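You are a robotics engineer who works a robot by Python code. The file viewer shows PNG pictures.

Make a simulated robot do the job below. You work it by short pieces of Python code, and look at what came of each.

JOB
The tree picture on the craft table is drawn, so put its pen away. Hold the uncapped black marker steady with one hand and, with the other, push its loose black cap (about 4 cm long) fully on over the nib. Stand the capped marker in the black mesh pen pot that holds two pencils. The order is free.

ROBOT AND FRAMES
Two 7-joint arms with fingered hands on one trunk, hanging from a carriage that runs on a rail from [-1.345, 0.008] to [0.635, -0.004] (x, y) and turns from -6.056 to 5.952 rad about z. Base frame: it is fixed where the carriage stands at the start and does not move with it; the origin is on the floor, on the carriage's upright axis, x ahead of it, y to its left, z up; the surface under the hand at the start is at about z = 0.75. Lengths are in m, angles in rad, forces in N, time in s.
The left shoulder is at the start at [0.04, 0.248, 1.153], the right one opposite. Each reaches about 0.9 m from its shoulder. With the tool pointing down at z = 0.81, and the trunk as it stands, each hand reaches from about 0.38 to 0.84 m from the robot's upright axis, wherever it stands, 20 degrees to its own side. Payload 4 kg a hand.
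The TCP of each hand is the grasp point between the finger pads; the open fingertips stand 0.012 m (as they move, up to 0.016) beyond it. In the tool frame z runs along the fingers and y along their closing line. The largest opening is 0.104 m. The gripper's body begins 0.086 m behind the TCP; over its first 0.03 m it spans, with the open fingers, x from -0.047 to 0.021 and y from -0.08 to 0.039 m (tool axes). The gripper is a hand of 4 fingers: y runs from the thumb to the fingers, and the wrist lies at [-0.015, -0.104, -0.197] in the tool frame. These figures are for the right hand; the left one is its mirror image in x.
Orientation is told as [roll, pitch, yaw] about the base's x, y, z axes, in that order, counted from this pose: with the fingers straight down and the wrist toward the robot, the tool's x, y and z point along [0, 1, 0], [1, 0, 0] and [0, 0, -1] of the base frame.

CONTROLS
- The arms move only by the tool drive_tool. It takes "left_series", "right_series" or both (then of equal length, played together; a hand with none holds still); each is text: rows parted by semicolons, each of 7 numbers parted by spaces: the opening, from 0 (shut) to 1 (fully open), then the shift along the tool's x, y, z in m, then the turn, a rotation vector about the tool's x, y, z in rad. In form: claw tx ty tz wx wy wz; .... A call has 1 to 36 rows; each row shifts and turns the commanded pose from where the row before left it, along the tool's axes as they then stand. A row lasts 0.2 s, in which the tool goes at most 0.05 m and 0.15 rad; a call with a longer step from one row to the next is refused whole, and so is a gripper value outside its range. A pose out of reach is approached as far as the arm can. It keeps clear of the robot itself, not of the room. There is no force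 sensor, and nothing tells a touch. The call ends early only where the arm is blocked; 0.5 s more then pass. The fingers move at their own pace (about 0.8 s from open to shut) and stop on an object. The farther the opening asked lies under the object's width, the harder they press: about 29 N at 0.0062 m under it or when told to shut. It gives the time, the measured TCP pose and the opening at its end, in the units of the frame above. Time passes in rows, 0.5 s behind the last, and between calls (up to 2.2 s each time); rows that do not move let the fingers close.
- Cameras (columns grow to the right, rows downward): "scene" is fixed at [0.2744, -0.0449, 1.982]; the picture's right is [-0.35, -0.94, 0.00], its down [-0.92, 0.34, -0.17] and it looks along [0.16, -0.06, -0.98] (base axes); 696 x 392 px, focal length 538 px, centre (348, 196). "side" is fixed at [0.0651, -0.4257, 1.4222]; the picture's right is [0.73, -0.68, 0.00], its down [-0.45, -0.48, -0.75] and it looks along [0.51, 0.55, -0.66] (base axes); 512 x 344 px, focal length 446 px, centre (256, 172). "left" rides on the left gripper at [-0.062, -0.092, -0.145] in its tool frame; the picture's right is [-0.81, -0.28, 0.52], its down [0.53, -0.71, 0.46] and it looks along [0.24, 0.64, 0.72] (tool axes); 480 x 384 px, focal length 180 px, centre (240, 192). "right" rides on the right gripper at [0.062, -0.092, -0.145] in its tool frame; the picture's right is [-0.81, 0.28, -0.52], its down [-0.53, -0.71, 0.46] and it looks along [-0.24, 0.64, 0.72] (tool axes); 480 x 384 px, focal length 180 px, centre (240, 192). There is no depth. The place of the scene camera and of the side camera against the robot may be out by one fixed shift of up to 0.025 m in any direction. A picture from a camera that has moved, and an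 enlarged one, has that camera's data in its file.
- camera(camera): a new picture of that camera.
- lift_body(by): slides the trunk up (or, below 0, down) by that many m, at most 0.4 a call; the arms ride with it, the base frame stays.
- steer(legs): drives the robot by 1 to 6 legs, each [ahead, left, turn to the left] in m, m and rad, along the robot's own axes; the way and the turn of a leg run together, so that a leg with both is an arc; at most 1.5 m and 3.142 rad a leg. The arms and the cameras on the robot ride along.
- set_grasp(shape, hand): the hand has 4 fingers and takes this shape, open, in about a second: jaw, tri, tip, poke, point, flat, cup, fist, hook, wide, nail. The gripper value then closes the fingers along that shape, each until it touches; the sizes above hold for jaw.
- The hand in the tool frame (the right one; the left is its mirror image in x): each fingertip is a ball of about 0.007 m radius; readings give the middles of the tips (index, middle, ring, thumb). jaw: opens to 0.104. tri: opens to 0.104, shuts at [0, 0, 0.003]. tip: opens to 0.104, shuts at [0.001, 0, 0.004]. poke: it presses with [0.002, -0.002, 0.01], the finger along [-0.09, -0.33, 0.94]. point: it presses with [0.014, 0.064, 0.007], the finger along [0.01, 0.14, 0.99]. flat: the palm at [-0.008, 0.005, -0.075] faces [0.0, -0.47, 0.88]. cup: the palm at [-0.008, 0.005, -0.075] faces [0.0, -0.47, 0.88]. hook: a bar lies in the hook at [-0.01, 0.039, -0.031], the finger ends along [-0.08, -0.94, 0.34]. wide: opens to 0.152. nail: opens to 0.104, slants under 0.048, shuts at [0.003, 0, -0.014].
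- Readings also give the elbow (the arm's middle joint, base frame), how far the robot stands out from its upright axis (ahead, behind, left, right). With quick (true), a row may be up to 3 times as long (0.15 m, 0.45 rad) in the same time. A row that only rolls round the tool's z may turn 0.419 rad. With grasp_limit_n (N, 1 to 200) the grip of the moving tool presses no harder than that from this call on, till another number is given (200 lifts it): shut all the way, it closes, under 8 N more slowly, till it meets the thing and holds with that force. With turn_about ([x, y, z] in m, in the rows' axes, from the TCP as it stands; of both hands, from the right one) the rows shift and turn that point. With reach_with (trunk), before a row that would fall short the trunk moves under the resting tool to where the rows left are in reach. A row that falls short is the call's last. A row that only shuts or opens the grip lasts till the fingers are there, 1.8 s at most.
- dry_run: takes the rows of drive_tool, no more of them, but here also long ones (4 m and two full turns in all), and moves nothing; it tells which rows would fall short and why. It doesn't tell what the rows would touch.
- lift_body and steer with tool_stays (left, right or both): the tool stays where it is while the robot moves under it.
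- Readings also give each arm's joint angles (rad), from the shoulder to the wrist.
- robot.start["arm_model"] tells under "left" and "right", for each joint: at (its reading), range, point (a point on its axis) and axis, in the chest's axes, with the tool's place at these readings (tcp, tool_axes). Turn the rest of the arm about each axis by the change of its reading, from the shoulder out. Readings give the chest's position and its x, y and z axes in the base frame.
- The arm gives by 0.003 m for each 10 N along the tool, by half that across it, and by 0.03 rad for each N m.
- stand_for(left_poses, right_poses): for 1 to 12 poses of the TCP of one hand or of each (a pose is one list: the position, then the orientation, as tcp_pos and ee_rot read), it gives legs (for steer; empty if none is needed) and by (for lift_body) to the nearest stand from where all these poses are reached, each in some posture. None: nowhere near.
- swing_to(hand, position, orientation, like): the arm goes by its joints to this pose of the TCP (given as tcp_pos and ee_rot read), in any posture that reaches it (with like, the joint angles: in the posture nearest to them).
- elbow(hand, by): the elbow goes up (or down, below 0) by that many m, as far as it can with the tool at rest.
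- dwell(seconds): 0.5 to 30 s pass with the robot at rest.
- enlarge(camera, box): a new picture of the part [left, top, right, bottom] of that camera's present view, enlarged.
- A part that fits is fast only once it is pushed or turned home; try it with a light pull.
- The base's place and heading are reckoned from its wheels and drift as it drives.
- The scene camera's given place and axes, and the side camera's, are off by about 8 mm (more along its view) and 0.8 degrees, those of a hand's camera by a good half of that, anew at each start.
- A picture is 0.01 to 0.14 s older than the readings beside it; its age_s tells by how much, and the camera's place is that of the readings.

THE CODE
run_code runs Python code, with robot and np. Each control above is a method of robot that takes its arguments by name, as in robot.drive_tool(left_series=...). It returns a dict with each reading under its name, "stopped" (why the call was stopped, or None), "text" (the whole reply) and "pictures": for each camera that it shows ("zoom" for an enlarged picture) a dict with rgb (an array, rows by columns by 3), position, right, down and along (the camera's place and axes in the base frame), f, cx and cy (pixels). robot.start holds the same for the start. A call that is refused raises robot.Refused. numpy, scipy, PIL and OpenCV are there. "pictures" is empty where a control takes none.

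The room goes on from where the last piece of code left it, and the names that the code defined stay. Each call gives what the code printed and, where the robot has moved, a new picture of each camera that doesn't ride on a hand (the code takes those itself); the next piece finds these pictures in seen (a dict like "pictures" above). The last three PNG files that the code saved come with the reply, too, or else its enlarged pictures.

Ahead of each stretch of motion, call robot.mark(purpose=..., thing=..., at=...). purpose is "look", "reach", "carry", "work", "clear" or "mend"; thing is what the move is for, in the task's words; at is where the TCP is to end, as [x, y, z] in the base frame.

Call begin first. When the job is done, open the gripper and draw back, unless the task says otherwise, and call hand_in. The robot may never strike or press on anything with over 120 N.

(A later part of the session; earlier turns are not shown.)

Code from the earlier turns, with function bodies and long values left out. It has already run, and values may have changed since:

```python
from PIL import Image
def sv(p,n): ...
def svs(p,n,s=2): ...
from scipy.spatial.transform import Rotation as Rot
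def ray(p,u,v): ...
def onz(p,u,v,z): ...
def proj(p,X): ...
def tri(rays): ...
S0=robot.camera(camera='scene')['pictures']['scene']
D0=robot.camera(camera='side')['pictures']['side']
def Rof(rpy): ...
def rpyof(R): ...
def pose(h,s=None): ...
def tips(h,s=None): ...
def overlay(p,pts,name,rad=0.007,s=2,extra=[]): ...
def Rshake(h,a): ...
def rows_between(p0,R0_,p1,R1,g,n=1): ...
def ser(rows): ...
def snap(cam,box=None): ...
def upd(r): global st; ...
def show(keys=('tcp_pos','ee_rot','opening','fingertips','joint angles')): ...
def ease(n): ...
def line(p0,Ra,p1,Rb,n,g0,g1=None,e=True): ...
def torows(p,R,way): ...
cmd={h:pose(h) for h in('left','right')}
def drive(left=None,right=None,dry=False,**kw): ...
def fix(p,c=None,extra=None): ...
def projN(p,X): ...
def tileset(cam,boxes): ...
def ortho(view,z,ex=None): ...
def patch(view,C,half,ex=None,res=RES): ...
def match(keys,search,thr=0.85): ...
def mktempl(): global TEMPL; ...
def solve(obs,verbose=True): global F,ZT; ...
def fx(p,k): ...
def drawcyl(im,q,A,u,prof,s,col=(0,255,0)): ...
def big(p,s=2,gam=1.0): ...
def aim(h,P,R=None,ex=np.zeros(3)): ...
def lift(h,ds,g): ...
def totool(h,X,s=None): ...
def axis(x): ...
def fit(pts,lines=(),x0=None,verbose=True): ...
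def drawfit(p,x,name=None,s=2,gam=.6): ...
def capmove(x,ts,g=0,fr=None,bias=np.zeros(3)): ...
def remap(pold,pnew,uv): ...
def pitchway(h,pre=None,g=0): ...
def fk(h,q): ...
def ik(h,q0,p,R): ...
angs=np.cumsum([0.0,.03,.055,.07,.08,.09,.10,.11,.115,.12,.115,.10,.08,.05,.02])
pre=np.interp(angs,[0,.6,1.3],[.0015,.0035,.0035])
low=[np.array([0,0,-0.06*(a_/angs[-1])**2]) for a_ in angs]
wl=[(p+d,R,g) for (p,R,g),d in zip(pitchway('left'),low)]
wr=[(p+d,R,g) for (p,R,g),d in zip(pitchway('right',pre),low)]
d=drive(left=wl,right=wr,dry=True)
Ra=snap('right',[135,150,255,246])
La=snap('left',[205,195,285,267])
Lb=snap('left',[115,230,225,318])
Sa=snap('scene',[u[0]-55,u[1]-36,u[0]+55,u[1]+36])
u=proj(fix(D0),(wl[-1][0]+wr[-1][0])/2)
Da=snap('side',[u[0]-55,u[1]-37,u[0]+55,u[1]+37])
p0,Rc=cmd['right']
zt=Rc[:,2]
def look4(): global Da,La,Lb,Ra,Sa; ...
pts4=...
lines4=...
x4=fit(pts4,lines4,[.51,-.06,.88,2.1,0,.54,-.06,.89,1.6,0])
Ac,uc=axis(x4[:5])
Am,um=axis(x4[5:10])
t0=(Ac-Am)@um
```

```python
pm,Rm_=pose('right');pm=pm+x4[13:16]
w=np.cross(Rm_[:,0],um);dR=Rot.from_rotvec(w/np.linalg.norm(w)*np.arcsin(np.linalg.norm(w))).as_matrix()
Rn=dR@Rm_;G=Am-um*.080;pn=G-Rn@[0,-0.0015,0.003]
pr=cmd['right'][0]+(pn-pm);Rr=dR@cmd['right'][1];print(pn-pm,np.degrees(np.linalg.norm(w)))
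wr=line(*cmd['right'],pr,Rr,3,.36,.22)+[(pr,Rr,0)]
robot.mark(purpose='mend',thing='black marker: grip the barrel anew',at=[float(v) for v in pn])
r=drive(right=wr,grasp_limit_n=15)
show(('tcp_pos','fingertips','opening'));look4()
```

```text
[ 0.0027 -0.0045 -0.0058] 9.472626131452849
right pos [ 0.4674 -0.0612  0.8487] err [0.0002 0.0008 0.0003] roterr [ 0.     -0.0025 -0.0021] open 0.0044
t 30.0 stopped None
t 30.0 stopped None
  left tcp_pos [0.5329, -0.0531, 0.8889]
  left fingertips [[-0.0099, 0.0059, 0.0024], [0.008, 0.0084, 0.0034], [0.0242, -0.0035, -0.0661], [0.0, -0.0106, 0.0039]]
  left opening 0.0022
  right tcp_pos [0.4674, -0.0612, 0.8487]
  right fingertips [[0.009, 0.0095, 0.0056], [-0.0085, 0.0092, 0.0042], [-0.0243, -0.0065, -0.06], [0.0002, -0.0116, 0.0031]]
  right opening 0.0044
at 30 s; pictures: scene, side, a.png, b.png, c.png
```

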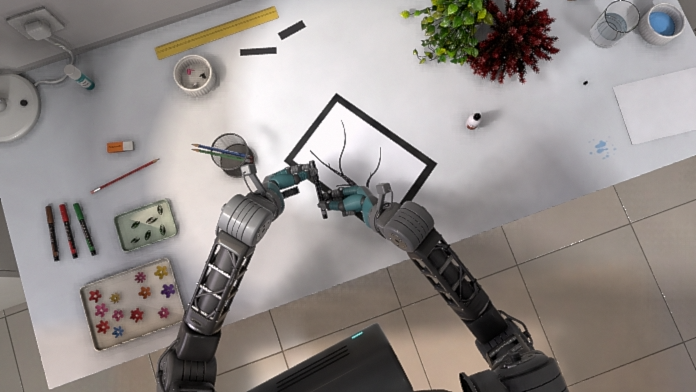

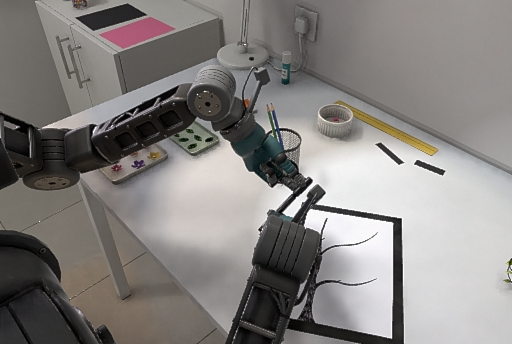

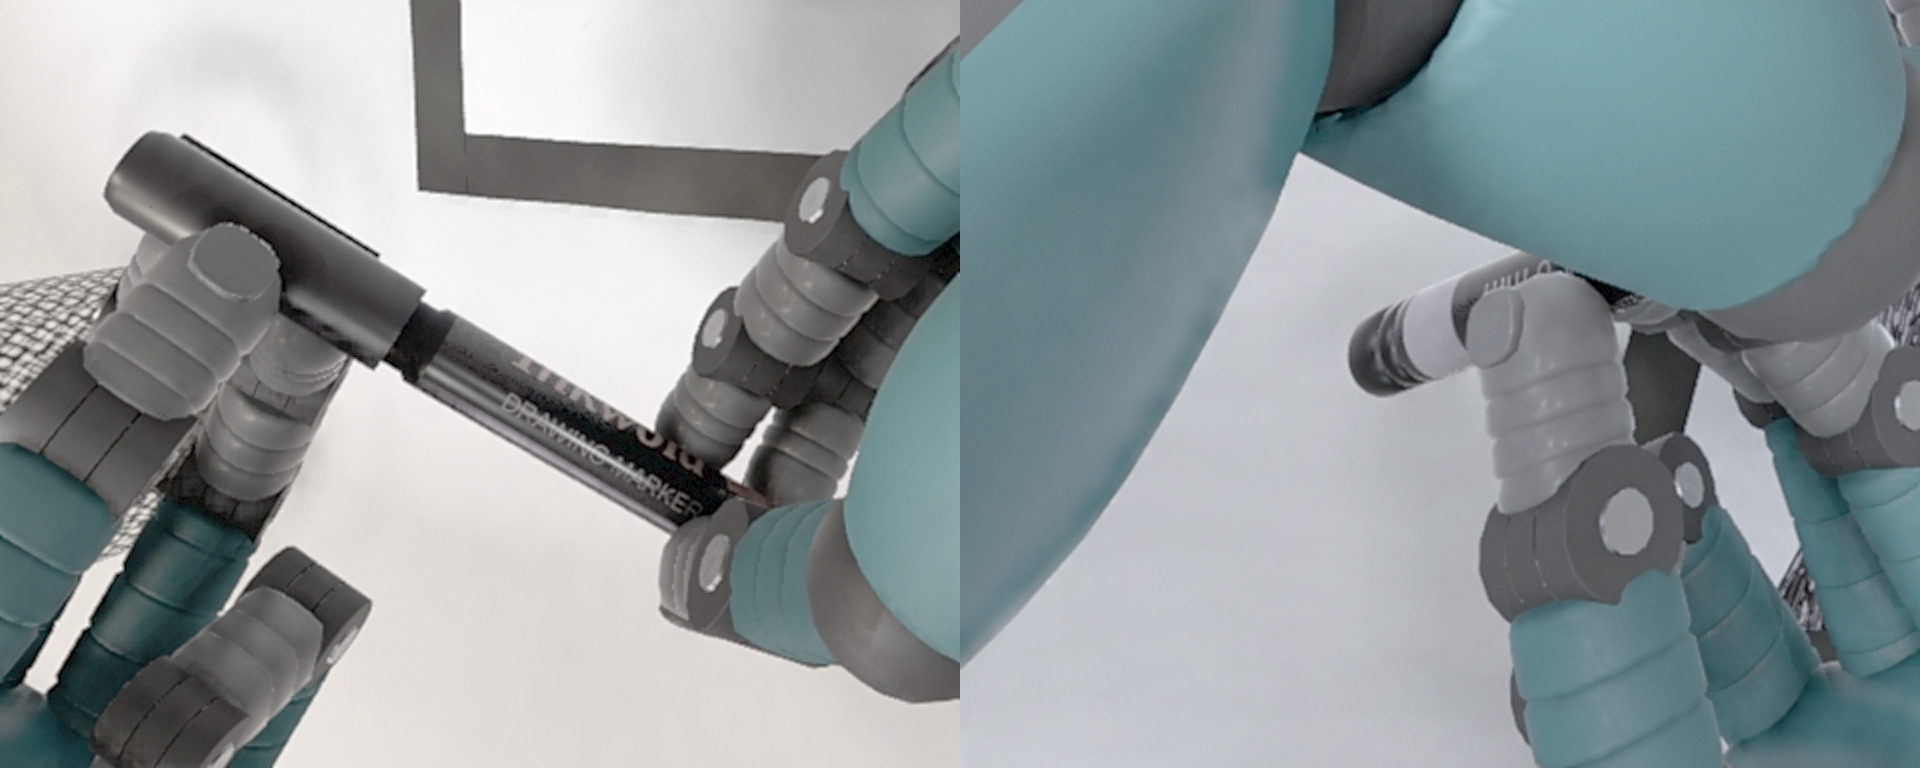

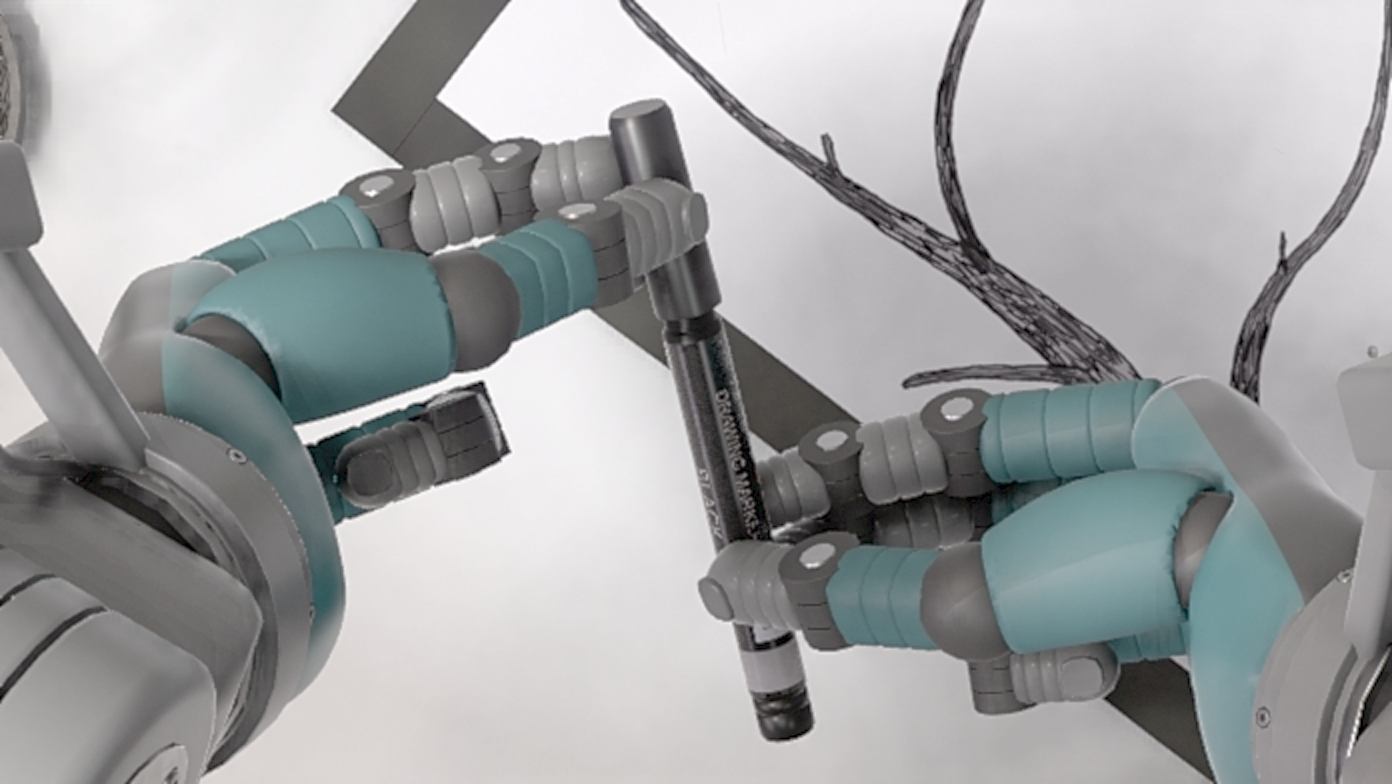

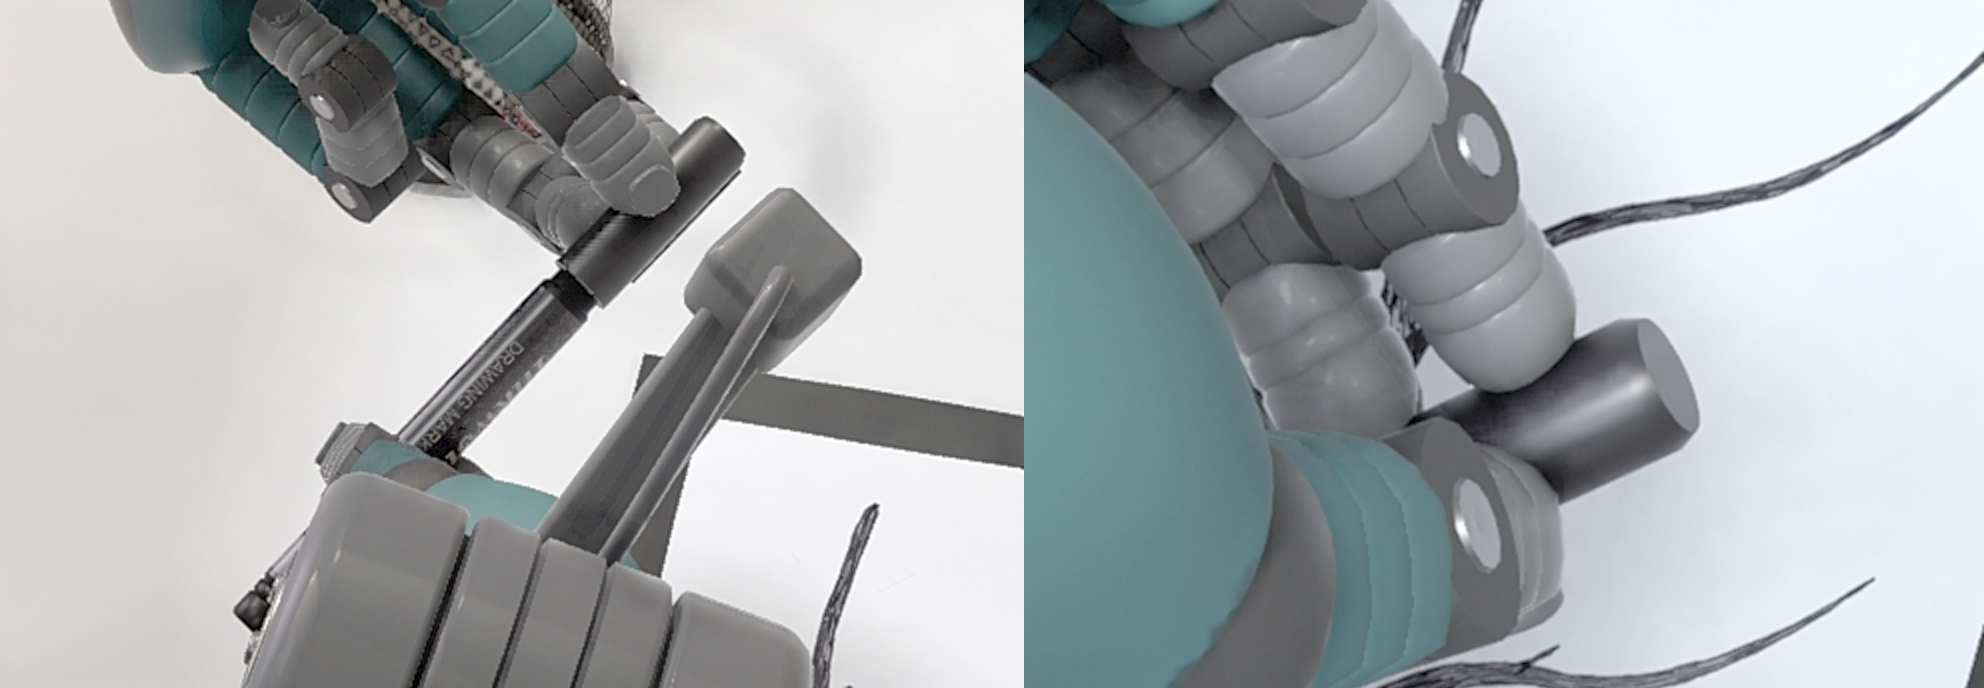

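```python
pts5=[(Ra,'c',.041,(130,165),.00025),(Ra,'c',0,(400.5,329),.00015),(Ra,'m',-.0358,(436,352),.0002),(Sa,'c',.041,(638,110),.0002),(Sa,'c',0,(689,310),.0003),(Sa,'m',-.0358,(695,335),.0003),(Sa,'m',-.1205,(789,731),.0004),
      (Da,'c',.041,(725,138),.0003),(Da,'c',0,(580,284),.0002),(Da,'m',-.0358,(562,304),.0003),(La,'c',.041,(646,374),.00015),(Lb,'m',-.1195,(415,358),.0007)]
lines5=[(Ra,'m',(640,472),.0003),(Sa,'m',(738,525),.0002),(Da,'m',(430,440),.0003),(Sa,'m',(775,675),.0002)]
x5=fit(pts5,lines5,x4[:10])
Ac,uc=axis(x5[:5]);Am,um=axis(x5[5:10]);t0=(Ac-Am)@um;print('depth',t0,'offset',Ac-Am-um*t0,'uc',uc,'um',um,np.degrees(np.arccos(uc@um)))
print('cap in left tool',totool('left',Ac-x5[10:13]),totool('left',Ac+uc*.041-x5[10:13]),x5[10:])
for t in(-.035,-.07,-.08,-.09): print('marker in right tool',t,totool('right',Am+um*t-x5[13:16]))
def q5(p): 
    i=['left','right','side','scene'].index(p['cam']);return fix(p,extra=np.r_[0,0,0,x5[10+3*i:13+3*i]])
for n,obs_ in(('Lthumb',[(Ra,(217,283)),(Da,(642,177)),(Sa,(668,218))]),('Lmiddle',[(La,(321,388)),(Da,(576,213)),(Ra,(298,330))]),('Lindex',[(La,(484,325)),(Ra,(170,265)),(Da,(648,135))])):
    X,e=tri([ray(q5(p),u/2,v/2) for p,(u,v) in obs_]);print(n,totool('left',X-x5[10:13]),e)
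for n,obs_ in(('Rthumb',[(Ra,(703,562)),(Lb,(595,335)),(Sa,(738,582))]),('Rindex',[(Ra,(697,437)),(Sa,(765,492))])):
    X,e=tri([ray(q5(p),u/2,v/2) for p,(u,v) in obs_]);print(n,totool('right',X-x5[13:16]),e)
drawfit(Ra,x5,'a.png',gam=.5);drawfit(Da,x5,'b.png',gam=.5)
overlay(q5(Da),tips('left')[[0,1,3]]+x5[10:13],'c.png')
```

```text
cap [ 0.5155 -0.0603  0.8766  1.8677 -0.191 ] marker [ 0.5416 -0.0633  0.8916  1.7029 -0.207 ]
res [ 0.1 -0.4  0.3  0.7 -0.3 -0.9  0.1 -0.1  0.  -0.  -0.4  0.8 -0.8 -0.7  1.2 -1.8  0.1  0.7 -1.2  0.8 -0.3 -0.1  1.5  0.9  0.6 -1.   0.3  0.5 -0.5 -0.8 -0.9
  0.3  0.4  0.5 -0.3 -0.   0.5  0.5  0.5 -0.1]
cap-marker [-0.0261  0.003  -0.015   0.1648  0.016 ] +- [0.0004 0.0004 0.0007 0.0792 0.0149]
depth -0.030262787803077184 offset [-0.0001 -0.0002  0.0002] uc [ 0.878  -0.0898  0.4701] um [ 0.8576 -0.1043  0.5036] 2.395764935389174
cap in left tool [0.0194 0.0002 0.0075] [-0.0214 -0.0039  0.008 ] [-0.0008 -0.0013 -0.0014  0.0005  0.0006  0.0007 -0.0005 -0.      0.0008  0.0008  0.0007 -0.0001]
marker in right tool -0.035 [ 0.0497 -0.0008  0.0071]
marker in right tool -0.07 [ 0.0147 -0.0015  0.0063]
marker in right tool -0.08 [ 0.0047 -0.0017  0.0061]
marker in right tool -0.09 [-0.0053 -0.0019  0.0058]
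Lthumb [-0.0015 -0.0131  0.0024] [0.0002 0.0001 0.0002]
Lmiddle [ 0.0065  0.0073 -0.0018] [0.0014 0.002  0.0007]
Lindex [-0.0124  0.0028 -0.0026] [0.0002 0.0008 0.0009]
Rthumb [ 0.0017 -0.0108  0.0041] [0.0006 0.0008 0.0013]
Rindex [0.0105 0.0072 0.0029] [0.0011 0.0011]
at 30 s; pictures: a.png, b.png, c.png
```

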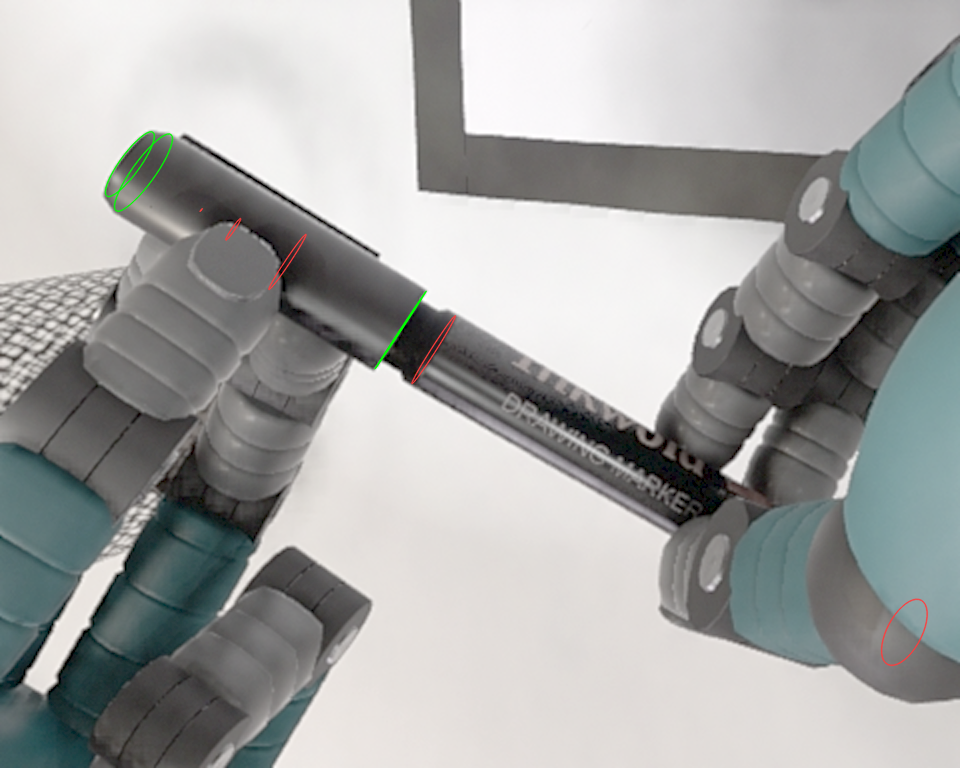

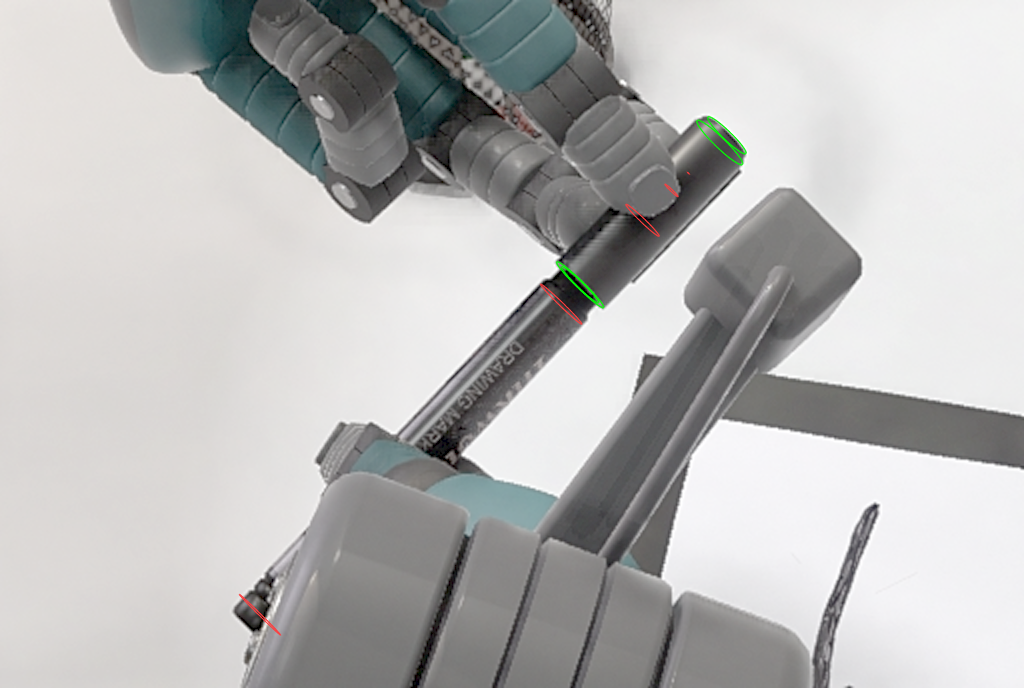

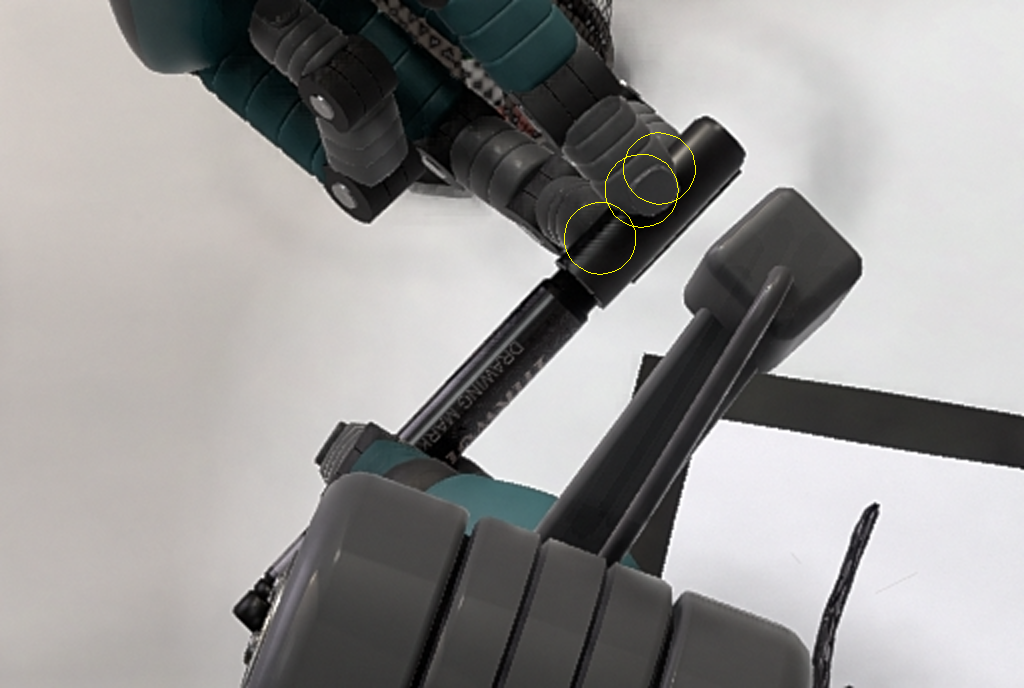

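```python
pm,Rm_=pose('left');pm=pm+x5[10:13]
w=np.cross(Rm_[:,0],-um);dR=Rot.from_rotvec(um*np.radians(10)).as_matrix()@Rot.from_rotvec(w/np.linalg.norm(w)*np.arcsin(np.linalg.norm(w))).as_matrix()
Rn=dR@Rm_;G=Am+um*(t0+.0205);pn=G-Rn@[0,-0.0012,0.002]
pl=cmd['left'][0]+(pn-pm);Rl=dR@cmd['left'][1];print(pn-pm,np.degrees(np.linalg.norm(w)),Rm_[:,2],Rn[:,2])
p0,Rc=cmd['left']
wl=[(p0,Rc,.25)]+line(p0,Rc,pl,Rl,3,.25,.25)+[(pl,Rl,.22),(pl,Rl,0)]
d=drive(left=wl,dry=True);print(d['text'][:40]);assert 'every row is in reach' in d['text']
robot.mark(purpose='mend',thing='black cap: grip it deeper',at=[float(v) for v in pn])
r=drive(left=wl,grasp_limit_n=15)
show(('tcp_pos','fingertips','opening'));look4()
```

```text
[ 0.0012 -0.0056 -0.0005] 8.117010765729328 [ 0.1411 -0.9022 -0.4076] [ 0.2166 -0.8149 -0.5376]
every row is in reach
left fingertips at
left pos [ 0.5339 -0.0577  0.8881] err [ 0.0003  0.0011 -0.0017] roterr [ 0.0038 -0.0002 -0.0016] open 0.0088
t 33.7 stopped None
t 33.7 stopped None
  left tcp_pos [0.5339, -0.0577, 0.8881]
  left fingertips [[-0.0075, 0.0107, 0.004], [0.0093, 0.0105, 0.0049], [0.0244, -0.0066, -0.0593], [-0.0001, -0.0107, 0.0016]]
  left opening 0.0088
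  right tcp_pos [0.4674, -0.0611, 0.8486]
  right fingertips [[0.009, 0.0095, 0.0056], [-0.0095, 0.0093, 0.0041], [-0.0253, -0.0044, -0.0658], [0.0002, -0.0116, 0.0031]]
  right opening 0.0044
at 34 s; pictures: scene, side, a.png, b.png, c.png
```

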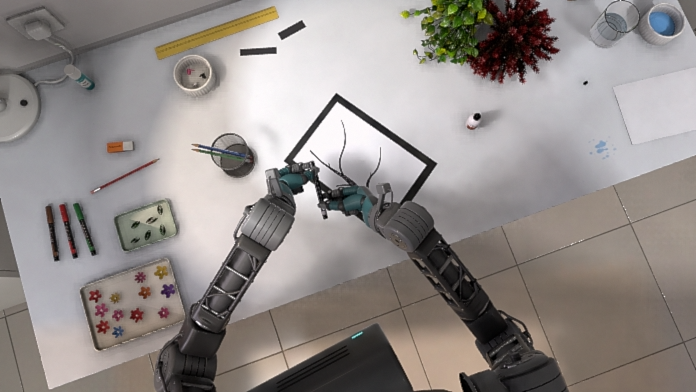

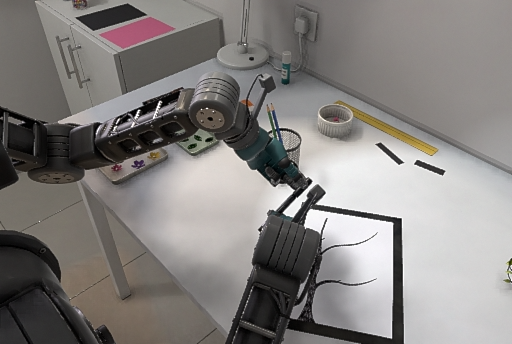

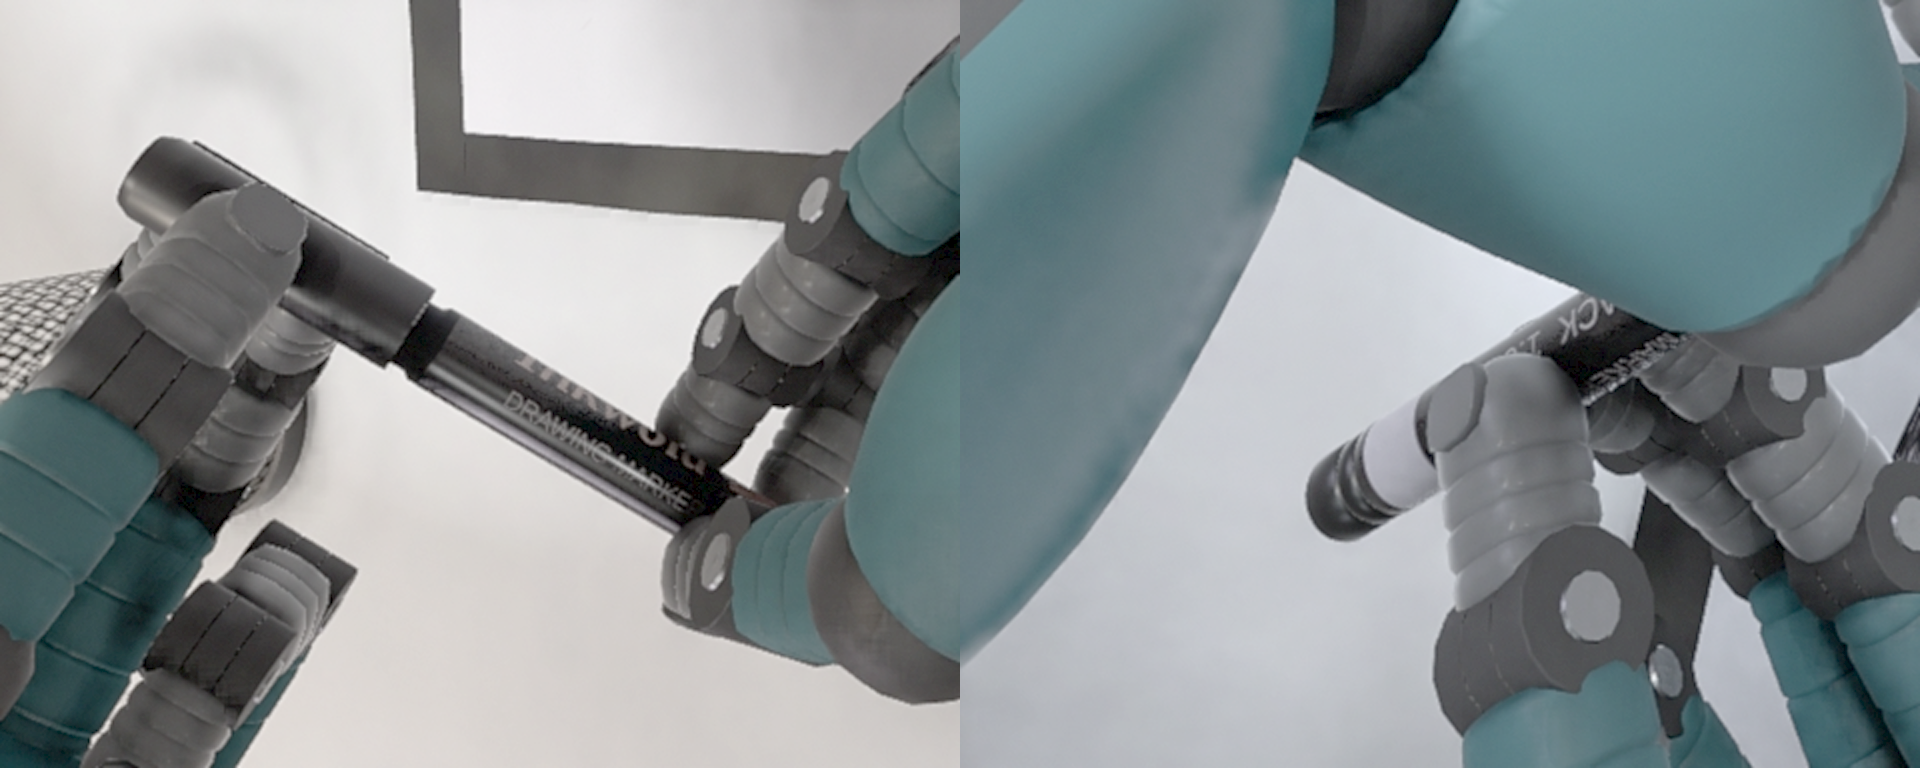

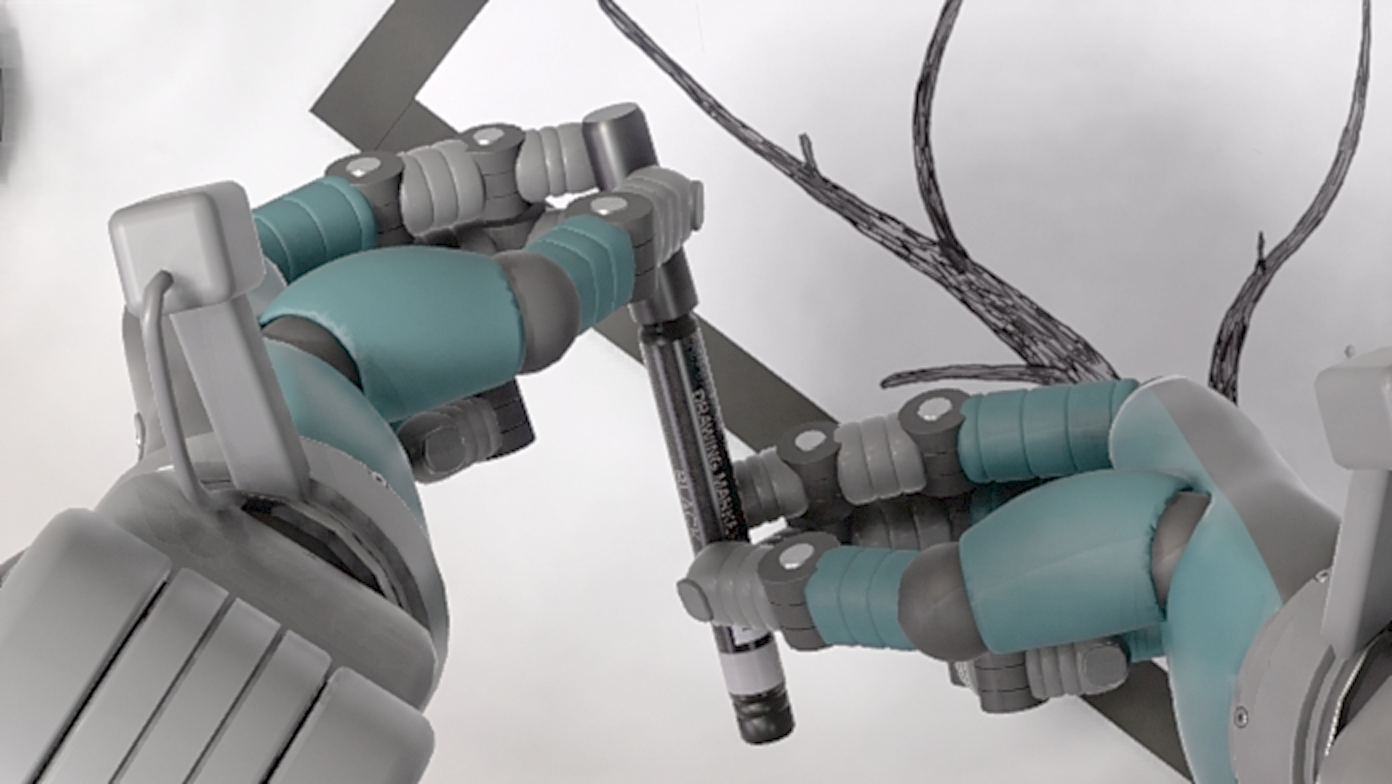

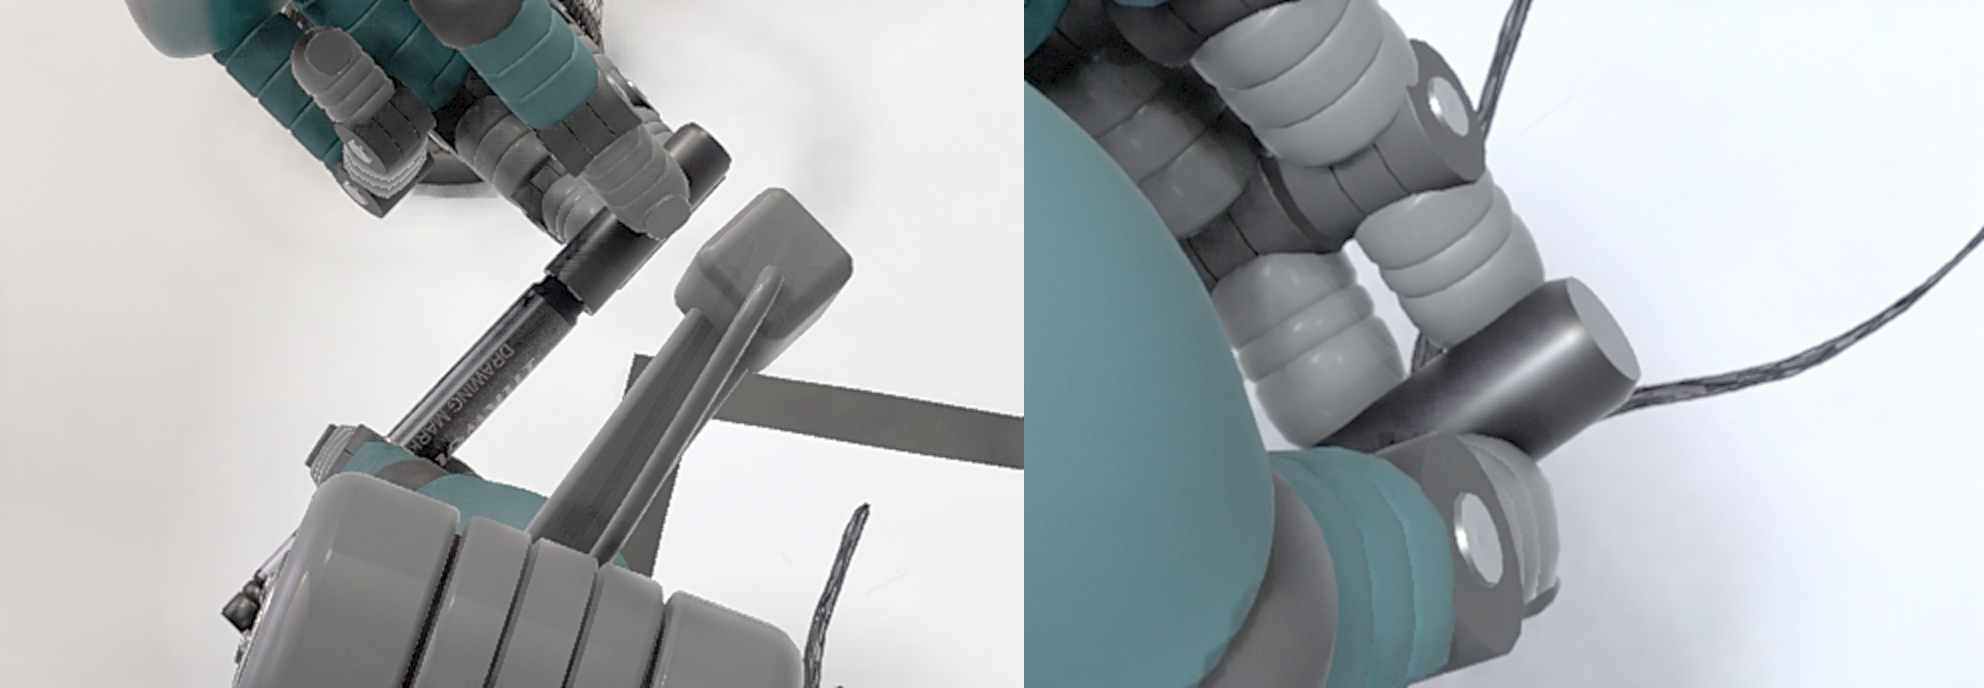

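```python
pts6=[(Ra,'c',.041,(143,171),.00025),(Ra,'c',0,(410.5,329),.00015),(Ra,'m',-.0358,(437,351),.0002),(Sa,'c',.041,(610,114),.0002),(Sa,'c',0,(665,316),.0003),(Sa,'m',-.0358,(670,335),.0003),(Sa,'m',-.1205,(768,733),.0004),
      (Da,'c',.041,(712,145),.0003),(Da,'c',0,(567,292),.0002),(Da,'m',-.0358,(553,306),.0003),(La,'c',.041,(577,330),.00015),(Lb,'m',-.1195,(375,505),.0007)]
lines6=[(Ra,'m',(640,471),.0003),(Sa,'m',(716,525),.0002),(Da,'m',(420,441),.0003),(Sa,'m',(753,675),.0002)]
x6=fit(pts6,lines6,x5[:10])
Ac,uc=axis(x6[:5]);Am,um=axis(x6[5:10]);t0=(Ac-Am)@um;print('depth',t0,'offset',Ac-Am-um*t0,'uc',uc,'um',um,np.degrees(np.arccos(uc@um)))
print('cap in left tool',totool('left',Ac-x6[10:13]),totool('left',Ac+uc*.041-x6[10:13]),x6[10:])
for t in(-.035,-.085): print('marker in right tool',t,totool('right',Am+um*t-x6[13:16]))
Rz=snap('right',[176,181,216,213]);drawfit(Rz,x6,'a.png',gam=.5);drawfit(Da,x6,'b.png',gam=.5)
```

```text
cap [ 0.5148 -0.06    0.8743  1.9546 -0.1561] marker [ 0.5418 -0.063   0.8901  1.7895 -0.2016]
res [ 0.5 -1.1  0.2  1.2 -0.4 -1.2 -0.2  0.6  0.  -1.1  0.   0.7 -0.5 -0.6  0.3 -1.4  0.7  0.5 -1.4  0.7 -0.1 -0.   0.6  0.3  0.9 -0.3  0.1 -0.1  0.1 -0.8 -0.2
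  0.   0.4  0.3 -0.4  0.1  0.2  0.2  0.2 -0.3]
cap-marker [-0.027   0.003  -0.0158  0.165   0.0455] +- [0.0004 0.0004 0.0007 0.0868 0.016 ]
depth -0.03144253929400102 offset [ 0.0003 -0.0001 -0.0005] uc [ 0.888  -0.0709  0.4543] um [ 0.8688 -0.0979  0.4855] 2.6041041081248752
cap in left tool [ 0.0232 -0.0006  0.0041] [-0.0177  0.0022  0.0042] [ 0.0002 -0.0011 -0.0003  0.0001  0.0006  0.0004 -0.0006  0.0001  0.0003  0.0003  0.0004 -0.0004]
marker in right tool -0.035 [ 0.0496 -0.0004  0.0072]
marker in right tool -0.085 [-0.0003 -0.0021  0.0054]
at 34 s; pictures: a.png, b.png
```

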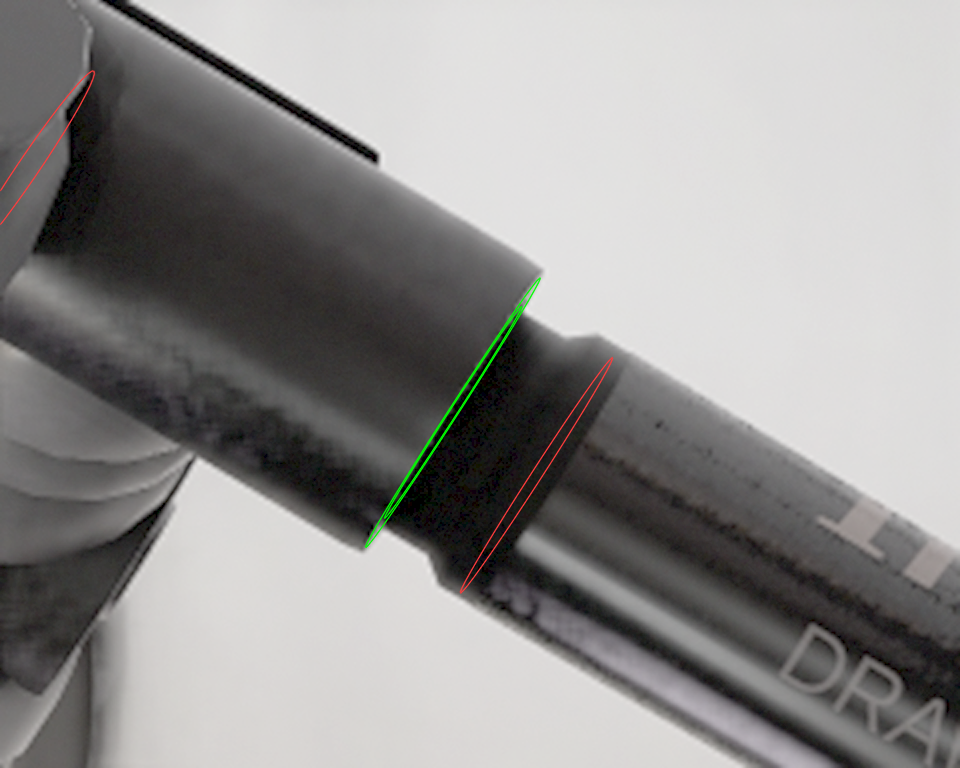

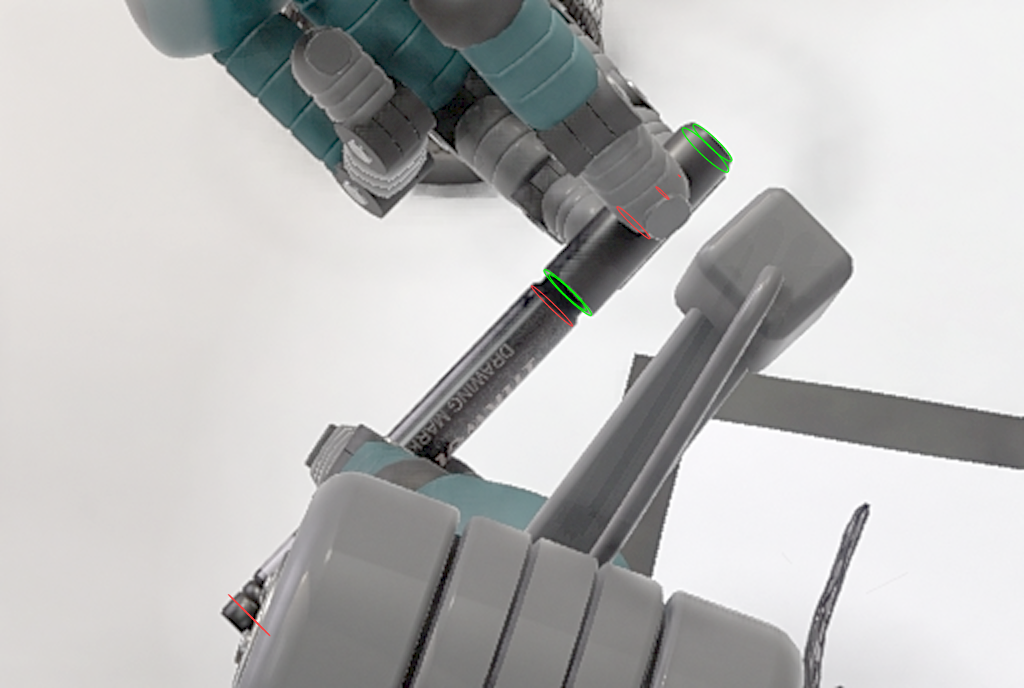

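```python
robot.mark(purpose='work',thing='black cap onto the black marker',at=[0.524,-0.057,0.883])
UM=um.copy()
wl=capmove(x6,[t0-d for d in(.001,.003,.006,.009,.0115)],fr=[.6,.75])
r=drive(left=wl)
show(('tcp_pos','fingertips','opening'));look4()
Rz=snap('right',[176,181,216,213]);Image.fromarray(np.hstack([big(Ra,2,.55),big(Rz,2,.5)])).save('a.png')
```

```text
left pos [ 0.5245 -0.0552  0.885 ] err [ 0.0015  0.0029 -0.0002] roterr [ 0.0009 -0.0044  0.0062] open 0.0088
t 35.2 stopped None
t 35.2 stopped None
  left tcp_pos [0.5245, -0.0552, 0.885]
  left fingertips [[-0.0096, 0.0112, 0.0034], [0.0093, 0.0105, 0.0049], [0.0257, -0.0055, -0.0649], [-0.0007, -0.0106, 0.0023]]
  left opening 0.0088
  right tcp_pos [0.4645, -0.061, 0.8465]
  right fingertips [[0.009, 0.0095, 0.0056], [-0.0095, 0.0093, 0.0041], [-0.0253, -0.0044, -0.0658], [-0.0005, -0.0111, 0.003]]
  right opening 0.0043
at 35 s; pictures: scene, side, b.png, c.png, a.png
```

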